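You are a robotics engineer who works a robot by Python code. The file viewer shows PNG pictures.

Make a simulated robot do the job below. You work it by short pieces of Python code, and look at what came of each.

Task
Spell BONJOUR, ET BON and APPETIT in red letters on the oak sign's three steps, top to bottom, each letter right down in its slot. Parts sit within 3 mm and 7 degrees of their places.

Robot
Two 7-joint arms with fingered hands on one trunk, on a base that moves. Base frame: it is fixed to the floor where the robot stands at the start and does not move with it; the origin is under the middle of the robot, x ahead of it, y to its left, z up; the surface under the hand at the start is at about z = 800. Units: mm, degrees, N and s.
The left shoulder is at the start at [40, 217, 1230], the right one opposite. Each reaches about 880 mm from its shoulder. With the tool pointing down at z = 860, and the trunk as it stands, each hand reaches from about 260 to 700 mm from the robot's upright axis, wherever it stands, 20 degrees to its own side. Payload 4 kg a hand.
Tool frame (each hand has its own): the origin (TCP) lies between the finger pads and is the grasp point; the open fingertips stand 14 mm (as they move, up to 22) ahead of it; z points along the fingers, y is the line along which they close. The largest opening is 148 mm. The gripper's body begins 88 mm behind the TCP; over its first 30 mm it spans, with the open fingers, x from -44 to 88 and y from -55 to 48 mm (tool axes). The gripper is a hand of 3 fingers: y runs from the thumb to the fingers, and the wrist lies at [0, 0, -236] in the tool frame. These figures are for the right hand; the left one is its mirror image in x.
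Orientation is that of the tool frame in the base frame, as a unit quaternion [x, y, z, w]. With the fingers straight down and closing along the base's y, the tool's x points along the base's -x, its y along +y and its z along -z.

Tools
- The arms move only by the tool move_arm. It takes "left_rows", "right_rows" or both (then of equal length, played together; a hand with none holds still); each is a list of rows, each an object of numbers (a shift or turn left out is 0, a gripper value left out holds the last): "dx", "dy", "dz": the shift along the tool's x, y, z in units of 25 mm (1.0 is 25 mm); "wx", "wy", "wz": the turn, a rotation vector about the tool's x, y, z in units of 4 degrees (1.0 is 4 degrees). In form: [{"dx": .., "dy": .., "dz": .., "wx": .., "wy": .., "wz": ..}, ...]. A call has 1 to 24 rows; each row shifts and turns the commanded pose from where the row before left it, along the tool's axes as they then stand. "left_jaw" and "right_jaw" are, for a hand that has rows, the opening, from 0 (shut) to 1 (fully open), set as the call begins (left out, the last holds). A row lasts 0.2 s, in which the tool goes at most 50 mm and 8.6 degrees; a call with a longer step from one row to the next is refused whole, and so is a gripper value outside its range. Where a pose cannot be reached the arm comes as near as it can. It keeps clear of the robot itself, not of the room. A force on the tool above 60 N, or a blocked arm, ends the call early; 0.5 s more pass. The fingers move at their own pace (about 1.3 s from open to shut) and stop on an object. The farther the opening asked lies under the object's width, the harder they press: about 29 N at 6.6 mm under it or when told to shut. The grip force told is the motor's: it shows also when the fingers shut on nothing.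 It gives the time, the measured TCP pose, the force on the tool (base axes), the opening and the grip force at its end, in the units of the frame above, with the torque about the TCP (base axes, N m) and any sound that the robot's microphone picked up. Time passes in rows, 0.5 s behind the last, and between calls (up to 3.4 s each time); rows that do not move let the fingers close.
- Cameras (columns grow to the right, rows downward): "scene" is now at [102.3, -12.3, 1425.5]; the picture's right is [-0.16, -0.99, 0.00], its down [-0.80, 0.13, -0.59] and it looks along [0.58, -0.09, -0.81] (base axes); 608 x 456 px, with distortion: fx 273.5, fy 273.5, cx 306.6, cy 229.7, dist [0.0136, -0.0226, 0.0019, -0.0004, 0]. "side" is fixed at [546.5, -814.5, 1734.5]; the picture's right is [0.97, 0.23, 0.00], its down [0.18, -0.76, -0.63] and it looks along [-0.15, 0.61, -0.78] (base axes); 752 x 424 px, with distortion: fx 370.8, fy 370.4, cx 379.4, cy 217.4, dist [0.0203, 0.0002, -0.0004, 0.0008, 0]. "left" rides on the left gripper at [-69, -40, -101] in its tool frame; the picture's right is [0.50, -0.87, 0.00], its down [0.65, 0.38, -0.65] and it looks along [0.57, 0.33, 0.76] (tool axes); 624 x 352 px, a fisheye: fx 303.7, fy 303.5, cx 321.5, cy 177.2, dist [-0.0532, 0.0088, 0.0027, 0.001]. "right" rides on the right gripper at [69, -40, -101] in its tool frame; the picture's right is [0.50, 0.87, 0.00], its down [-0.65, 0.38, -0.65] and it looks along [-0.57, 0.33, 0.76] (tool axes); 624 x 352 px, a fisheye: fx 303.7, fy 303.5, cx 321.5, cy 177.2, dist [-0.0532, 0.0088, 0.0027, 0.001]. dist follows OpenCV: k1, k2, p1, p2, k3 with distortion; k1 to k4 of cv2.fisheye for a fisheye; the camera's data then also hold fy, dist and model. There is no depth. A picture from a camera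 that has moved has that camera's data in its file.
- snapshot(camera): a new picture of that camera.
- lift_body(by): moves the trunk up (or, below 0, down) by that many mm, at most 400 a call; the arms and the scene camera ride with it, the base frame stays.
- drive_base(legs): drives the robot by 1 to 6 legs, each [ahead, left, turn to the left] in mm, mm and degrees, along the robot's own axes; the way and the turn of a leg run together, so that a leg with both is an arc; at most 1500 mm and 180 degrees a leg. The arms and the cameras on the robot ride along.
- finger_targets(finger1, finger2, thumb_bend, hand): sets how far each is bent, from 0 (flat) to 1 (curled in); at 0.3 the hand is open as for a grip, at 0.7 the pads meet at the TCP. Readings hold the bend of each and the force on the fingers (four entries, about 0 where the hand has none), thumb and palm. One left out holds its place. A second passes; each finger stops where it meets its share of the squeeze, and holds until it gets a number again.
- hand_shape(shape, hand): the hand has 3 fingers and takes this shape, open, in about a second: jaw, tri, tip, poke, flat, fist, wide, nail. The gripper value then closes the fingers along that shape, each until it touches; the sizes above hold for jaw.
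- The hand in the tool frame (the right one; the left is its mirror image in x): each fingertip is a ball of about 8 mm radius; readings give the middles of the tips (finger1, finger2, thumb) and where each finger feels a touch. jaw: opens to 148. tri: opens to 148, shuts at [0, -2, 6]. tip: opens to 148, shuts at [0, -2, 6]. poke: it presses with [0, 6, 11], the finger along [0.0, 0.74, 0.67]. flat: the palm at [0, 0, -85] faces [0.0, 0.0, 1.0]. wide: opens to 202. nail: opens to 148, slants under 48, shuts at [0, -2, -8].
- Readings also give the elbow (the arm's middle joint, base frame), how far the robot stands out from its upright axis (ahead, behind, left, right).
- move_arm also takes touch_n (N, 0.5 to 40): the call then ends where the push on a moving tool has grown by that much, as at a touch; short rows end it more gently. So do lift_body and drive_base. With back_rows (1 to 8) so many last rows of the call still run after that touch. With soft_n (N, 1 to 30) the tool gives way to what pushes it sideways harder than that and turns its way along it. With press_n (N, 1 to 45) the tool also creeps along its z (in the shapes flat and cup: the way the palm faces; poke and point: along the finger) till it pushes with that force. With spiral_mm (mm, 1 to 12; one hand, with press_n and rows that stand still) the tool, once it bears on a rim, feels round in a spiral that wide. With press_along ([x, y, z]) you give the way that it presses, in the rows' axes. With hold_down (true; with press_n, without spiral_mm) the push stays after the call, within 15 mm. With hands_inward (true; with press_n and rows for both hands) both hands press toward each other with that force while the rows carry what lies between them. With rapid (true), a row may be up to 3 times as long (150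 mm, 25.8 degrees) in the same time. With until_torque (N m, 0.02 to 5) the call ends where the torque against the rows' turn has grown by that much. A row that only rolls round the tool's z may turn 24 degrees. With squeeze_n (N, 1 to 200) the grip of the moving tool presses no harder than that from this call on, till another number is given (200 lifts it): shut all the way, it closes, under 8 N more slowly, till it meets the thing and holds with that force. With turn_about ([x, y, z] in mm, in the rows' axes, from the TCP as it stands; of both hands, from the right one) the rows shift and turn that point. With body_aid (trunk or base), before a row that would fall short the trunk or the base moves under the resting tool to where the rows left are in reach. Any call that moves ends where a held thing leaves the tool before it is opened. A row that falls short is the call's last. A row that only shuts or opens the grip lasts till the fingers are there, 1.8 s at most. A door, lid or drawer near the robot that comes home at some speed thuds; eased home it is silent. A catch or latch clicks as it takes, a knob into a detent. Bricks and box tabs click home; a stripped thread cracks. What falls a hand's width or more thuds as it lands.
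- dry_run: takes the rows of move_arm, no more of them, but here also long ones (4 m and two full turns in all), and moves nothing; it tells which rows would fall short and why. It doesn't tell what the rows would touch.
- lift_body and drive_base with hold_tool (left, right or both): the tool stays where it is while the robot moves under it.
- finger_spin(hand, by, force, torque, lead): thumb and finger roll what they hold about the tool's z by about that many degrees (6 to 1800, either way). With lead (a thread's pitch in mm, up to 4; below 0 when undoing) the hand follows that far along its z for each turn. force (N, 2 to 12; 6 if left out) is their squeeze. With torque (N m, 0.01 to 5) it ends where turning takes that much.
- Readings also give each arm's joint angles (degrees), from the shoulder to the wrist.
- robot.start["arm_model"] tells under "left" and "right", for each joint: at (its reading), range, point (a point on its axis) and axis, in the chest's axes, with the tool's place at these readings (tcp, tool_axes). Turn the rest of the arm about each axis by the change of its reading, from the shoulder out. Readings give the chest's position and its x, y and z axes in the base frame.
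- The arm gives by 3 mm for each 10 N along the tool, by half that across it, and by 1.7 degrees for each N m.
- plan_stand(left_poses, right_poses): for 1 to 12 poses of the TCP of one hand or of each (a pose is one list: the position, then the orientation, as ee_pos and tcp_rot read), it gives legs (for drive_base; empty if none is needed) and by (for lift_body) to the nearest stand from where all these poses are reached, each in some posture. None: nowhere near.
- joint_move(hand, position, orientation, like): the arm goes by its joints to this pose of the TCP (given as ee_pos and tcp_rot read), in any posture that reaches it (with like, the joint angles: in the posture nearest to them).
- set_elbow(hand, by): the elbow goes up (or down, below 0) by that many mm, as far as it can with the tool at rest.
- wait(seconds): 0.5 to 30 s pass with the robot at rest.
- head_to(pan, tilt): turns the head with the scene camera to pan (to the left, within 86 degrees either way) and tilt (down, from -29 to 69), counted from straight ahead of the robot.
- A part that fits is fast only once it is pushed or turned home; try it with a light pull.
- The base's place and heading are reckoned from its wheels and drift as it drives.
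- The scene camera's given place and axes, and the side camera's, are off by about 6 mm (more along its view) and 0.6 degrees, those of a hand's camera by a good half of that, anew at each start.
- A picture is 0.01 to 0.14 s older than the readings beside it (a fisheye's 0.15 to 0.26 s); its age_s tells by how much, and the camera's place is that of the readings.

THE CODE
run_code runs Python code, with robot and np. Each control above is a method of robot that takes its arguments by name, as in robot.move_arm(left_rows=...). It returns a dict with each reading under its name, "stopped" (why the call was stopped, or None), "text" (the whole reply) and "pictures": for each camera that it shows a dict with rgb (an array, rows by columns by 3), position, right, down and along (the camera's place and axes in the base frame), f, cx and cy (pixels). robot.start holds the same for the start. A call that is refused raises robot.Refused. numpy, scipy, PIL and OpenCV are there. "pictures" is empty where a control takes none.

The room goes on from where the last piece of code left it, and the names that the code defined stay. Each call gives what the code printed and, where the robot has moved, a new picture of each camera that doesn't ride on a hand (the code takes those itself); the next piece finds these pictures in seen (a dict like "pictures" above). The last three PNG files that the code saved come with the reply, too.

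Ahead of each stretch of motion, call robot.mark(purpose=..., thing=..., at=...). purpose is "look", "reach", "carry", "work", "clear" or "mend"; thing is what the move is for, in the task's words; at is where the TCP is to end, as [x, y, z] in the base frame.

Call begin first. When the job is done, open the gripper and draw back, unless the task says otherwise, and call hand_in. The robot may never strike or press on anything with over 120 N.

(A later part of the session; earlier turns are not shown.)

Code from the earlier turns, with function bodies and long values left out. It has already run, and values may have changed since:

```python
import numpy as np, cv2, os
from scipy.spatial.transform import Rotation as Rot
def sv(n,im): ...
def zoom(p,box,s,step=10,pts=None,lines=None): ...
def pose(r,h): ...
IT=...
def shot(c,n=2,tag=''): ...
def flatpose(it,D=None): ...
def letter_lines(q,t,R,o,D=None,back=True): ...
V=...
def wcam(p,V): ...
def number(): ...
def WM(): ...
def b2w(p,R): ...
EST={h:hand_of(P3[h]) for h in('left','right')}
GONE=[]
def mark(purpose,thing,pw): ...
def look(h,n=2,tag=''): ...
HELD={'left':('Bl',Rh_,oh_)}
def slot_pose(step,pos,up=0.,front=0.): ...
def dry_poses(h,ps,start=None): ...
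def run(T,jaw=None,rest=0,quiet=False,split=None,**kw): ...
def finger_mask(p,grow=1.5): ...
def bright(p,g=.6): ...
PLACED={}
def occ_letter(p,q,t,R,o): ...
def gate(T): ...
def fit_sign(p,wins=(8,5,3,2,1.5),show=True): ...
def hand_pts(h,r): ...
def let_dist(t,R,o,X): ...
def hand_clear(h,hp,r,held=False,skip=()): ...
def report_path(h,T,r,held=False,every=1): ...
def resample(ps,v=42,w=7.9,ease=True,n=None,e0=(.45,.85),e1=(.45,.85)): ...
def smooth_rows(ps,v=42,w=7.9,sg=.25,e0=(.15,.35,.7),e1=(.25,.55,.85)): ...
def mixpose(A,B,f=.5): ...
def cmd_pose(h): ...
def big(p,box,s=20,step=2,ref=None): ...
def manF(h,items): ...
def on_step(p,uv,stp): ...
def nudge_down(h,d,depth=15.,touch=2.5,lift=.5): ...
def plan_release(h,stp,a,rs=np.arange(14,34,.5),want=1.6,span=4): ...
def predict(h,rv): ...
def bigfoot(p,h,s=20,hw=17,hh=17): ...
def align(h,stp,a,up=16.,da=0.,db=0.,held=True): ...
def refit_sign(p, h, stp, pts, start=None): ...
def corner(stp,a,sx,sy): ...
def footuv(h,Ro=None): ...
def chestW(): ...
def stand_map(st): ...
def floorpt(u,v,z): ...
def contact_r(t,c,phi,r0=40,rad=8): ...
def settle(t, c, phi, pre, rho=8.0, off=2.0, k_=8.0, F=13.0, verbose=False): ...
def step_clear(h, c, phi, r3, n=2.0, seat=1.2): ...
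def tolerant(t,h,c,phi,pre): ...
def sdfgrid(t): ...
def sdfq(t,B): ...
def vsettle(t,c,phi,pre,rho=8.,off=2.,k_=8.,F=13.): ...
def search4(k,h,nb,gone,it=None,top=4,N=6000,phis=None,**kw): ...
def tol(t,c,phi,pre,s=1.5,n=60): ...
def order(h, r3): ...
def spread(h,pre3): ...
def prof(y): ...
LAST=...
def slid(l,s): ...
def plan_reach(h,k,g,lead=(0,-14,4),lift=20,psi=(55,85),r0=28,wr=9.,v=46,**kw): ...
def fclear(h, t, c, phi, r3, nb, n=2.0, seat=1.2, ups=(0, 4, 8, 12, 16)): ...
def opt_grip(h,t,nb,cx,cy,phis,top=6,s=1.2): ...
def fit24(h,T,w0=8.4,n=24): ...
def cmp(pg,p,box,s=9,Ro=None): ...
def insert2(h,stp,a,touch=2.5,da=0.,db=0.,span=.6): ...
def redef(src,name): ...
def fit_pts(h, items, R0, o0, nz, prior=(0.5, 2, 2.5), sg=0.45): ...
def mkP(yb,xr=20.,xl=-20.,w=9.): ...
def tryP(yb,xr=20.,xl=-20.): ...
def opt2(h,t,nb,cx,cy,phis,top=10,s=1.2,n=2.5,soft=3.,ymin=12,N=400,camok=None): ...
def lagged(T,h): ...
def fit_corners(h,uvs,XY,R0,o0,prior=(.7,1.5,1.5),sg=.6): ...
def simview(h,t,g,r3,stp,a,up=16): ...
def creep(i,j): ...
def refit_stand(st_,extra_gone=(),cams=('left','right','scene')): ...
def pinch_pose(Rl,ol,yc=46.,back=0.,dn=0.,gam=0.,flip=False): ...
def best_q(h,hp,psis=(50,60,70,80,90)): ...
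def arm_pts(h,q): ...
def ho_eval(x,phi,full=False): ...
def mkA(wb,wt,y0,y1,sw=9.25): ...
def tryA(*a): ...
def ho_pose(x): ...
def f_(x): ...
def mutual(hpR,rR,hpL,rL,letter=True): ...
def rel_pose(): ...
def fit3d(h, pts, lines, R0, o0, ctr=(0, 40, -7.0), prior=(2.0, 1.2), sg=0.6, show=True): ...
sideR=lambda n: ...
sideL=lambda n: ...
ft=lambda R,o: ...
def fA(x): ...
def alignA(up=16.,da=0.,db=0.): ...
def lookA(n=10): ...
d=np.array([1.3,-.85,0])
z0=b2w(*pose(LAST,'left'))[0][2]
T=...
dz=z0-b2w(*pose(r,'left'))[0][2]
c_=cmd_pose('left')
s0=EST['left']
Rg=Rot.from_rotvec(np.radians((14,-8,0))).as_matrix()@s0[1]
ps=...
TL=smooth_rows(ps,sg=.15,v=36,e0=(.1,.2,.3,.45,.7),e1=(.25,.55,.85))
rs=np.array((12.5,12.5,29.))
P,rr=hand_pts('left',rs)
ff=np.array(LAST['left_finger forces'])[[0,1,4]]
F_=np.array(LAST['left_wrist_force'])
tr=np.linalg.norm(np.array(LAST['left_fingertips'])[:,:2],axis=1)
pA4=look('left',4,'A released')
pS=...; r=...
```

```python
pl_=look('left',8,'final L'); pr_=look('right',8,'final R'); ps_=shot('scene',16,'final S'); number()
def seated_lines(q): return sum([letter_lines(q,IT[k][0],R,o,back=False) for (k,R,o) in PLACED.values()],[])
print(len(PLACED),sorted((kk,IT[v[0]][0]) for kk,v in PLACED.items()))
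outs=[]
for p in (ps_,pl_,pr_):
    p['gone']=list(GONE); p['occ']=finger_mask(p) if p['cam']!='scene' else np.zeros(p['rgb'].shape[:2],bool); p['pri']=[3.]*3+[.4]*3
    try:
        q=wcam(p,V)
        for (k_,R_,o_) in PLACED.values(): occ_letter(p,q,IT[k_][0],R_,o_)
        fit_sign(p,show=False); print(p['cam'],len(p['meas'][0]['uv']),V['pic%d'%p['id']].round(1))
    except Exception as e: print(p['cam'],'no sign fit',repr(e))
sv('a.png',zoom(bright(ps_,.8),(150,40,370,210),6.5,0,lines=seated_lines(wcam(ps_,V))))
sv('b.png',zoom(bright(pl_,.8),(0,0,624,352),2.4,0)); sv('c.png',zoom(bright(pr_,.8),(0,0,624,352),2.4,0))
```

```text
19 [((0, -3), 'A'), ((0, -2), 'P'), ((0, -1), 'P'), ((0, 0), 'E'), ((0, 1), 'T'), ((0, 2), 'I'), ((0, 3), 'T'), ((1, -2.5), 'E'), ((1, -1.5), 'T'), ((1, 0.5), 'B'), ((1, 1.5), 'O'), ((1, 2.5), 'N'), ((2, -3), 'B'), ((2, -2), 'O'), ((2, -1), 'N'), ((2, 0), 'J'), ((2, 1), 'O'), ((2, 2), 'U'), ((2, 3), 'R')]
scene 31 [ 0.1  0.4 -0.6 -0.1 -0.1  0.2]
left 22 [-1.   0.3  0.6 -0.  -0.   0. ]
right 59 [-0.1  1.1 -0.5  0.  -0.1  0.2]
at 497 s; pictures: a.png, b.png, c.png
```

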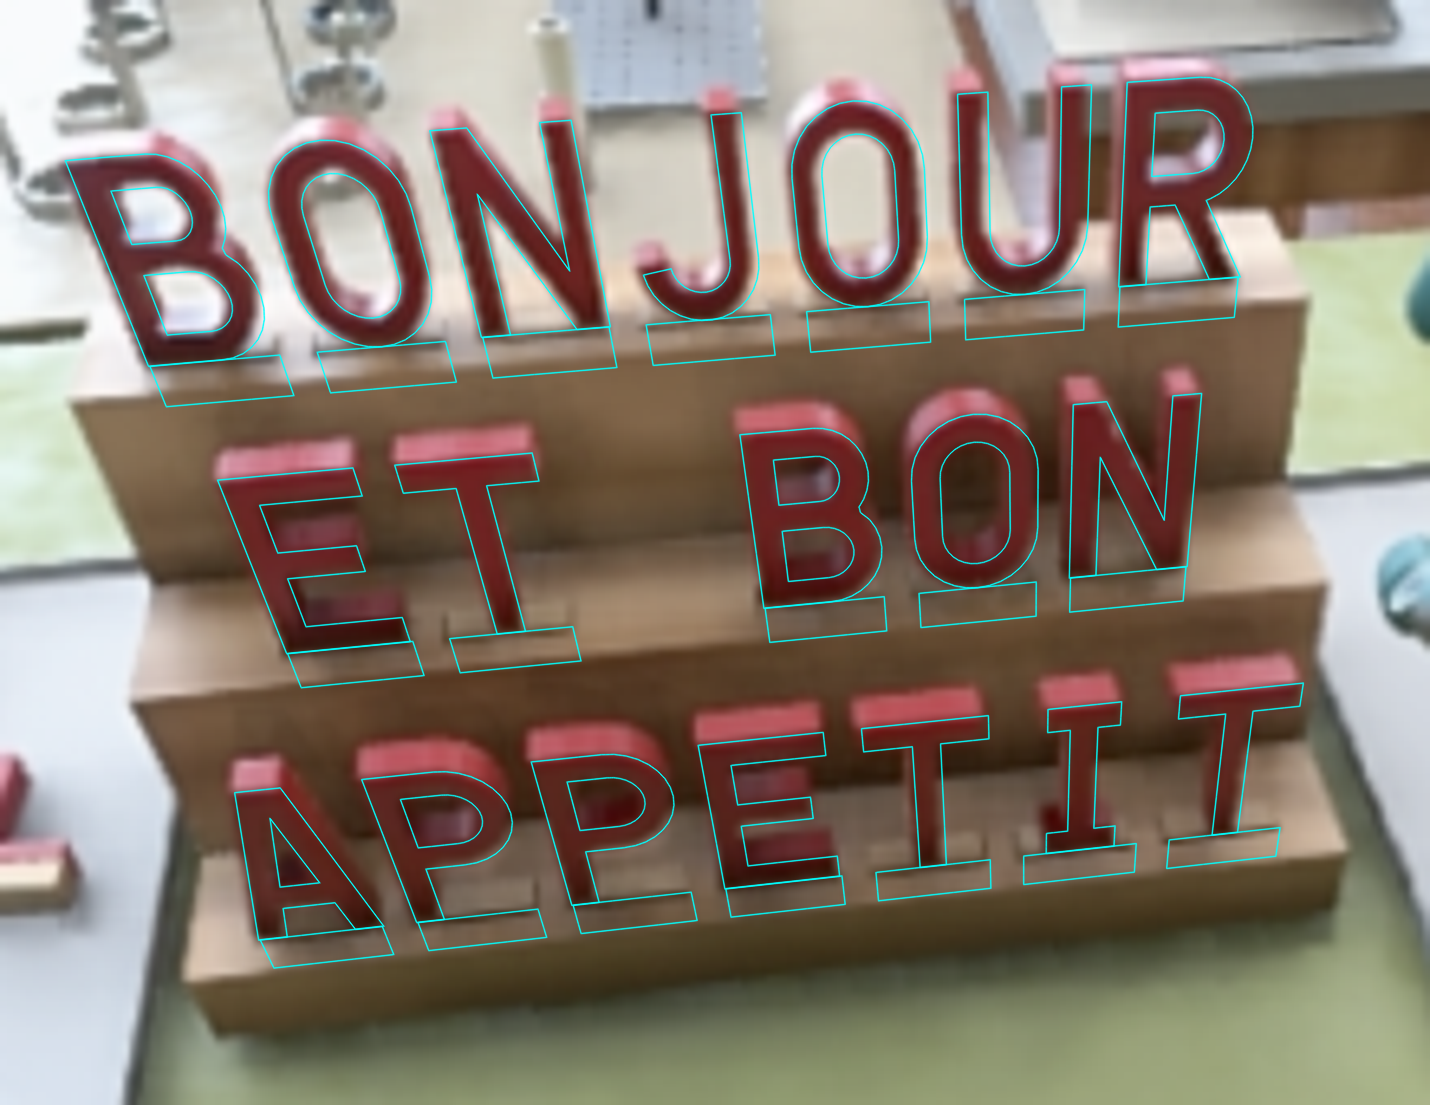

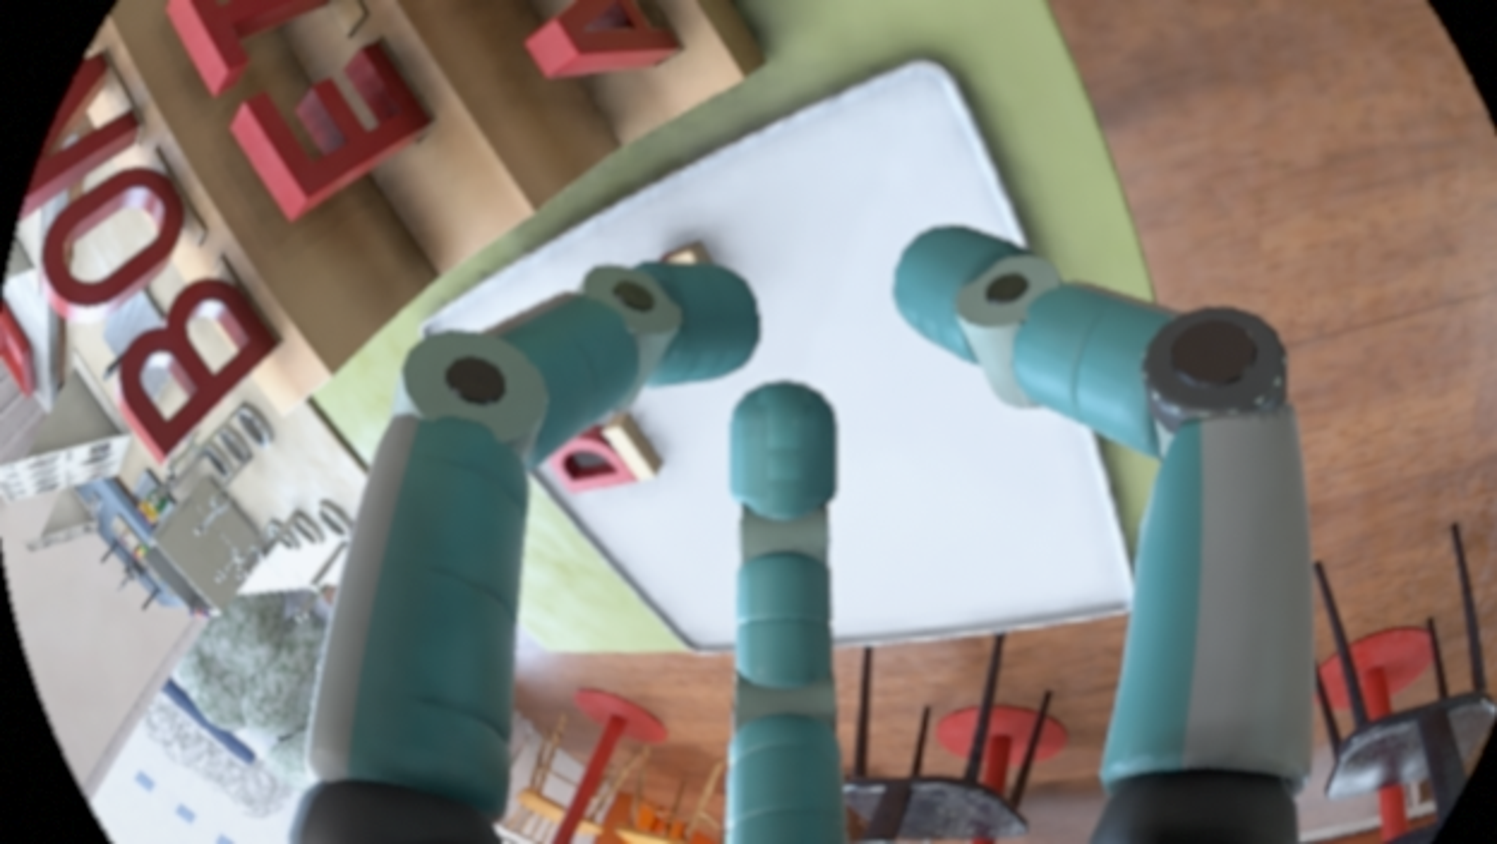

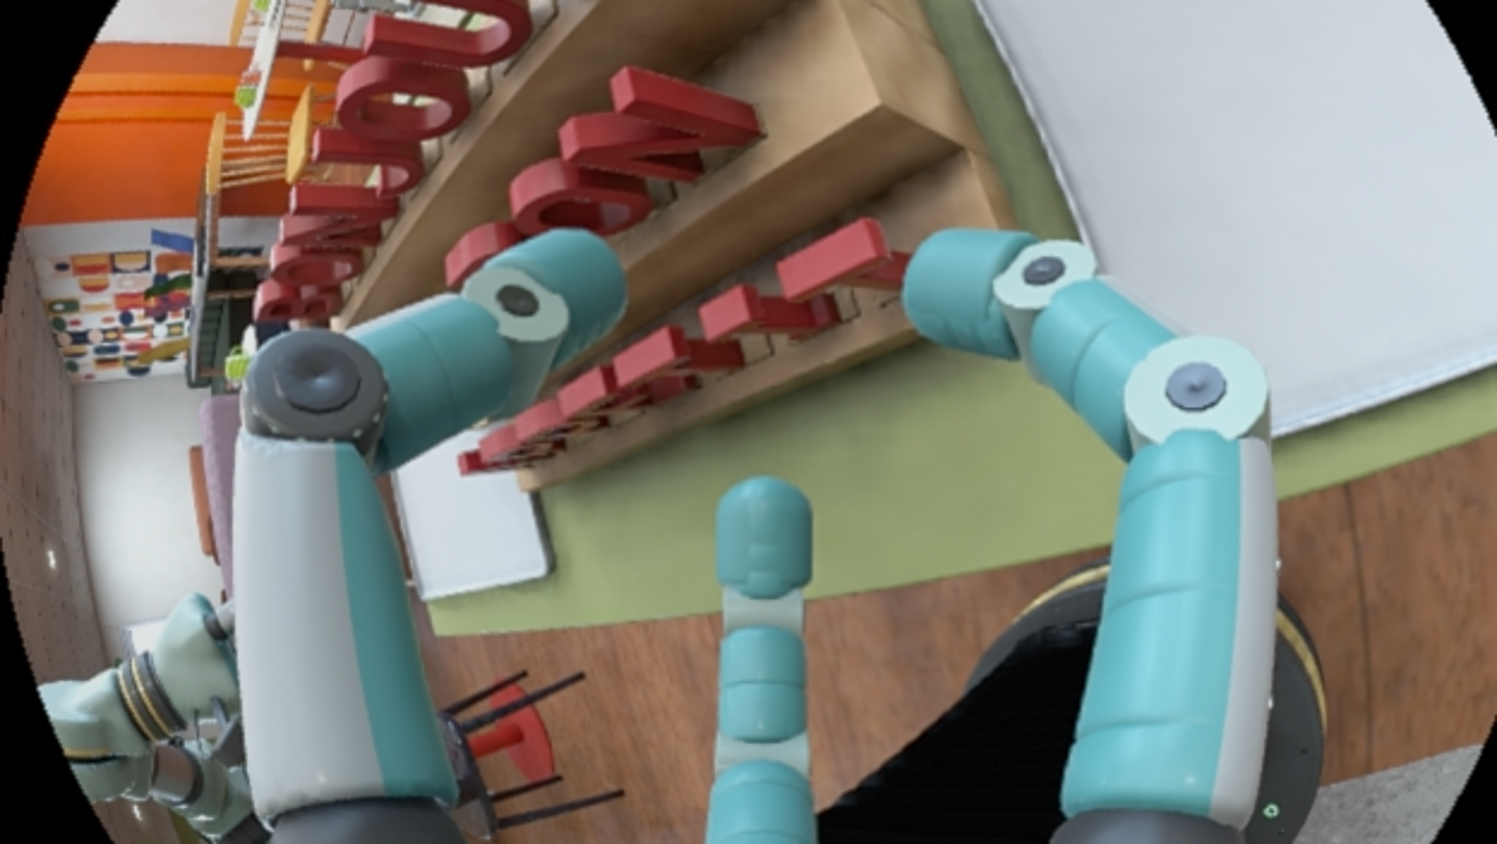

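```python
pd_=shot('side',8); a0=robot.start['pictures']['side']['rgb']; box=(270,110,630,424)
sv('a.png',np.hstack([zoom(a0,box,2.3,20),zoom(pd_,box,2.3,20)]))
sv('b.png',(0.5*zoom(a0,box,3.5,0).astype(float)+0.5*zoom(pd_,box,3.5,0)).astype(np.uint8))
TF={}
for h,d in (('left',(-25,-35,35)),('right',(35,-10,50))):
    EST[h]=s0=cmd_pose(h); TF[h]=resample([s0,(s0[0]+d,s0[1])],n=5,e0=(.35,.8),e1=(.35,.8)); print(h,dry_poses(h,TF[h],s0),hand_clear(h,s0,82)); report_path(h,TF[h],82,every=2)
```

```text
left every row is in reach (81.6, '@E2')
0 [-238  -48  988] z [ 0.14  0.27 -0.95] [  99   52  -71  113  137 -121  104] psi 75 arm (180, 160) hand (87.1, '@E2') err 0
2 [-252  -68 1007] z [ 0.14  0.27 -0.95] [ 103   54  -71  114  142 -123  105] psi 74 arm (185, 187) hand (115.6, '@E2') err 0
4 [-260  -80 1019] z [ 0.14  0.27 -0.95] [ 106   56  -71  115  145 -124  105] psi 74 arm (187, 205) hand (134.2, '@E2') err 0
right every row is in reach (108.8, '@T2')
0 [ 204  -37 1004] z [-0.32  0.71 -0.63] [  76   58  -46  135  100 -101 -105] psi 63 arm (176, 182) hand (112.5, '@T2') err 0
2 [ 223  -43 1031] z [-0.32  0.71 -0.63] [  79   60  -44  133  106 -101 -108] psi 62 arm (185, 198) hand (134.1, '@T2') err 0
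4 [ 236  -46 1049] z [-0.32  0.71 -0.63] [  82   62  -43  131  110 -102 -110] psi 60 arm (189, 210) hand (149.9, '@T2') err 0
at 497 s; pictures: scene, side, a.png, b.png
```

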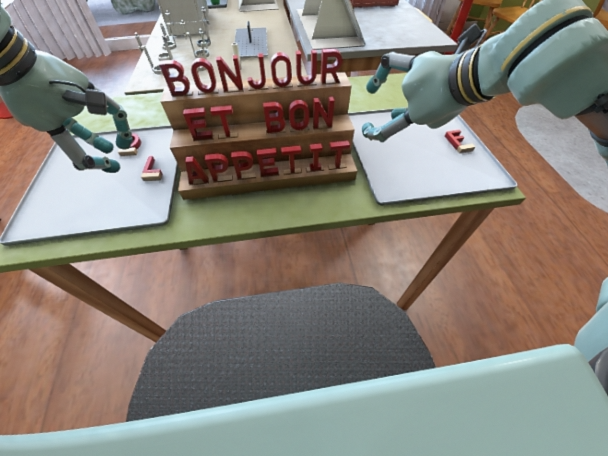

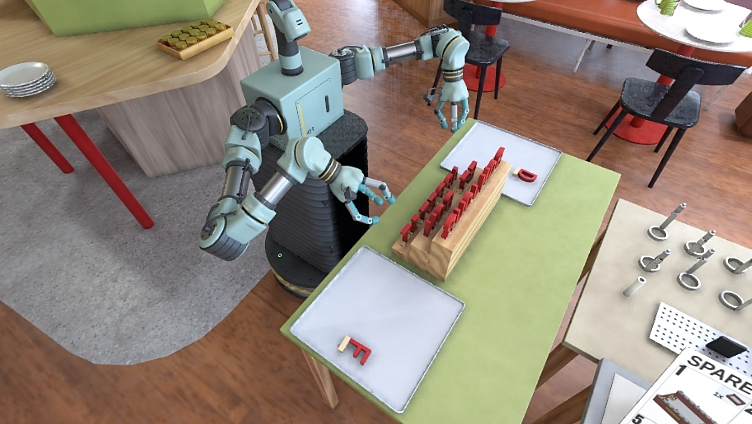

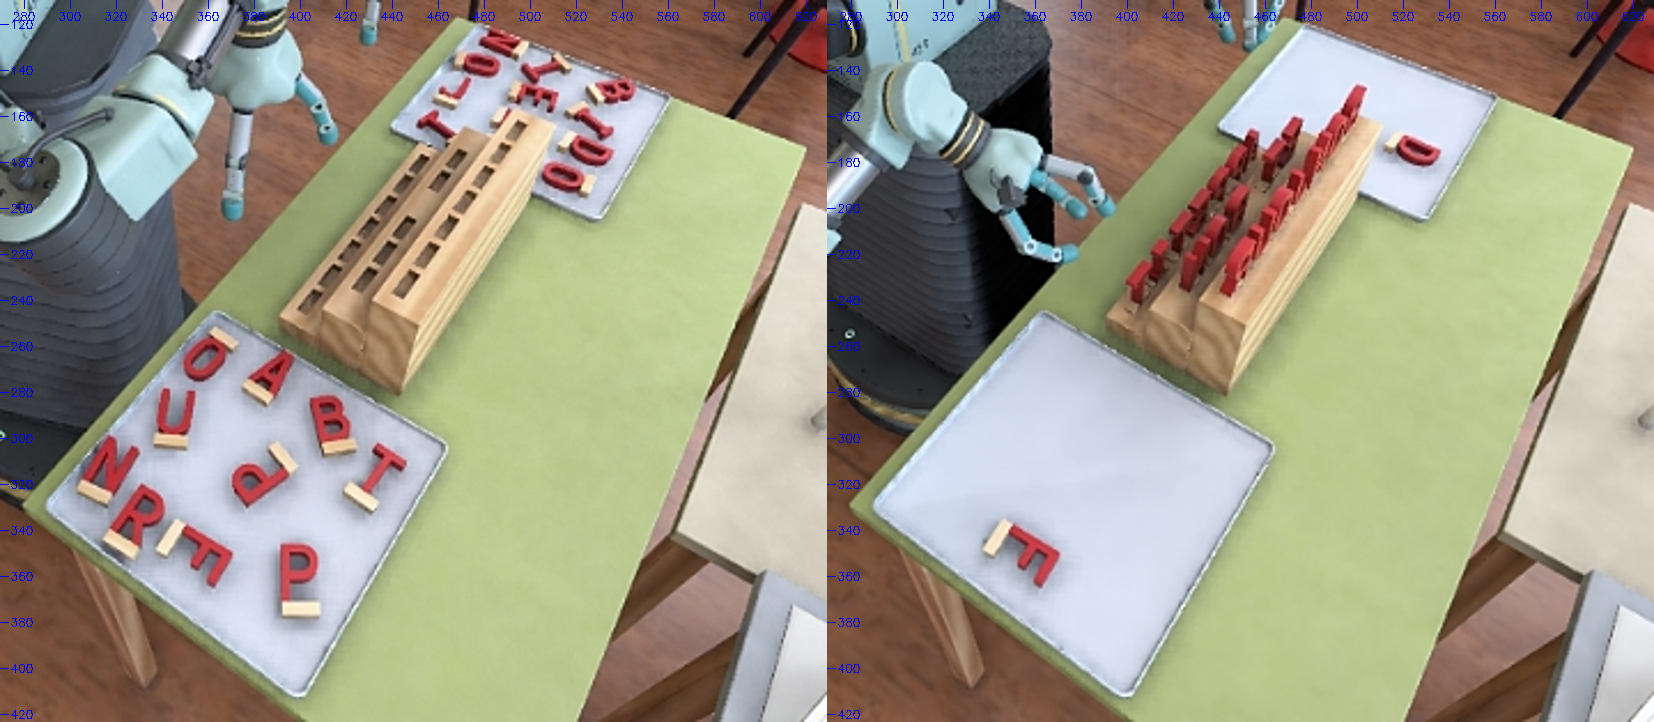

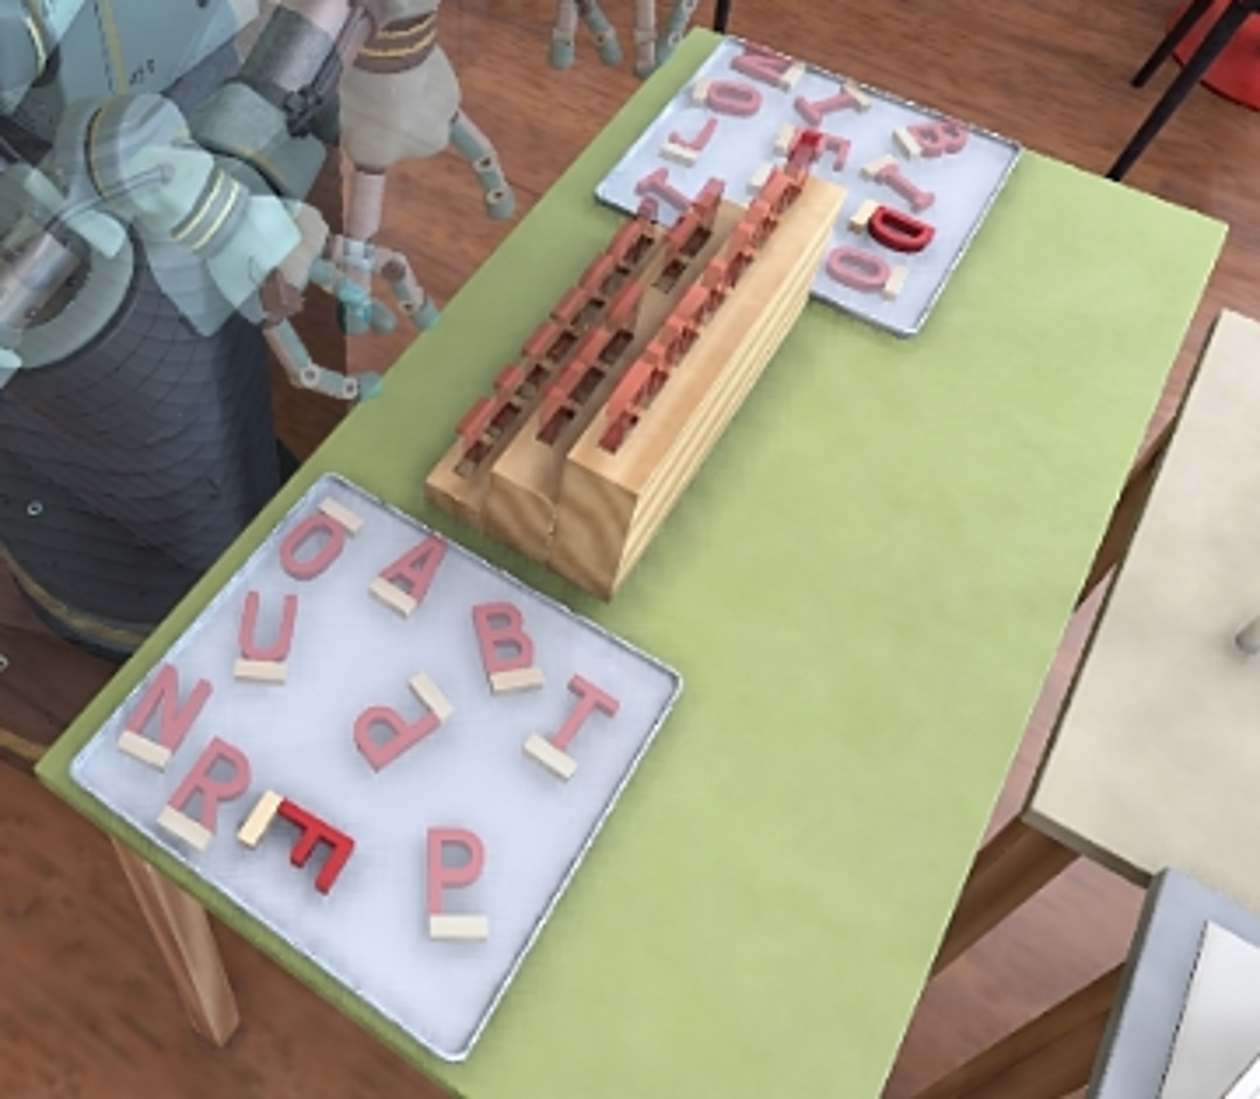

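```python
gate(TF); mark('clear','oak sign',TF['left'][-1][0]); r=run(TF,jaw={'left':1.,'right':1.},rest=2)
pf_=shot('scene',12,'end'); number(); pf_['gone']=list(GONE); q=wcam(pf_,V); left_=[k for k in IT if k not in GONE]; print(left_)
Ls=sum([letter_lines(q,IT[k][0],*flatpose(IT[k]),back=False) for k in left_],[])
sv('a.png',zoom(bright(pf_,.85),(100,35,500,215),3.8,0,lines=Ls))
```

```text
t 498.8 stopped: None | chest z 1050.9
  left abz [-260.8  -79.3 1019.5] F [-0.15, -0.06, -0.02] gap 147.4 grip 0.1 q [ 106   56  -72  115  145 -124  105] elbow [-510. -275. 1127.]
     ff [0.  0.  0.1] tips [[-70.8, 41.6, 6.1], [70.6, 40.7, 5.8], [0.0, -81.8, 5.7]] touch None
  right abz [ 236.1  -45.3 1048.9] F [-0.62, 0.05, 0.0] gap 147.0 grip 0.1 q [  82   62  -44  131  110 -102 -110] elbow [ 526. -305. 1048.]
     ff [0.  0.  0.1] tips [[71.0, 41.1, 4.8], [-70.2, 40.6, 5.8], [0.3, -81.8, 5.6]] touch None
['F', 'L', 'D']
at 499 s; pictures: scene, side, a.png
```

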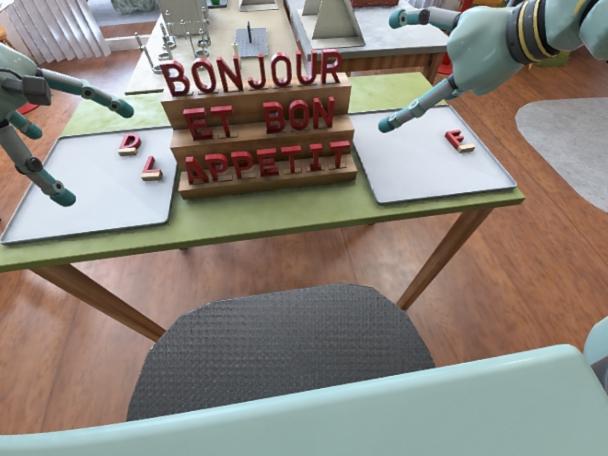

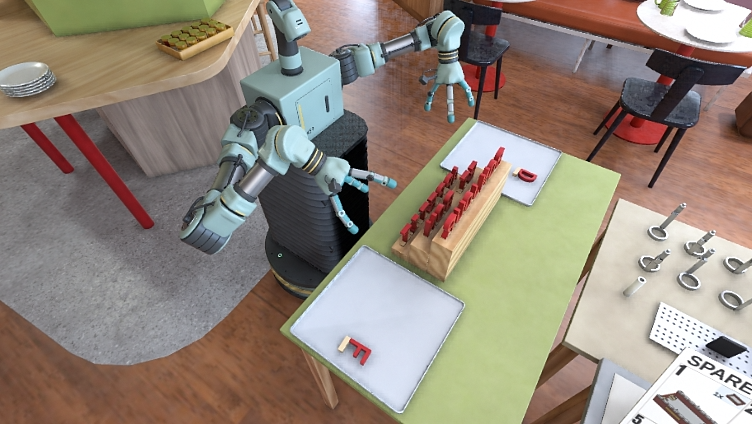

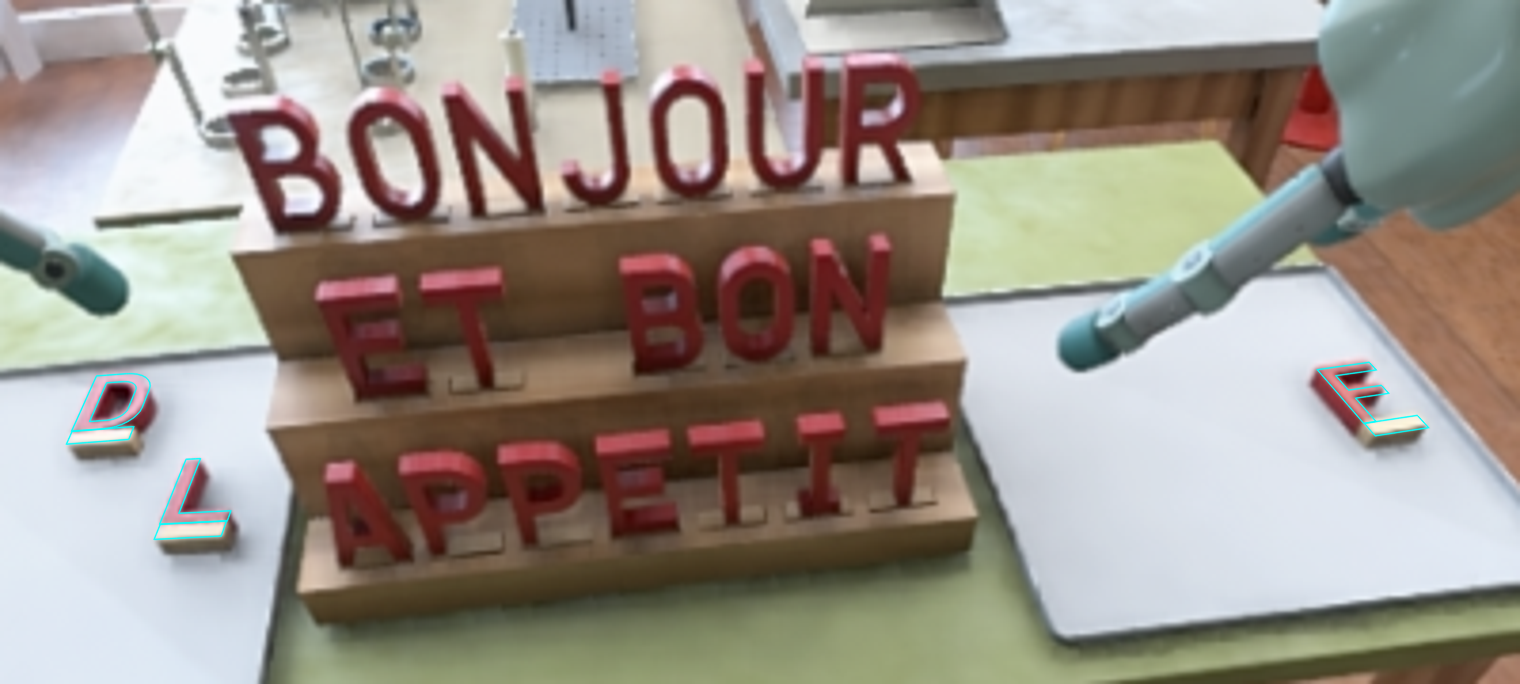

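Request:
hand_in()

```text
Handed in.
```

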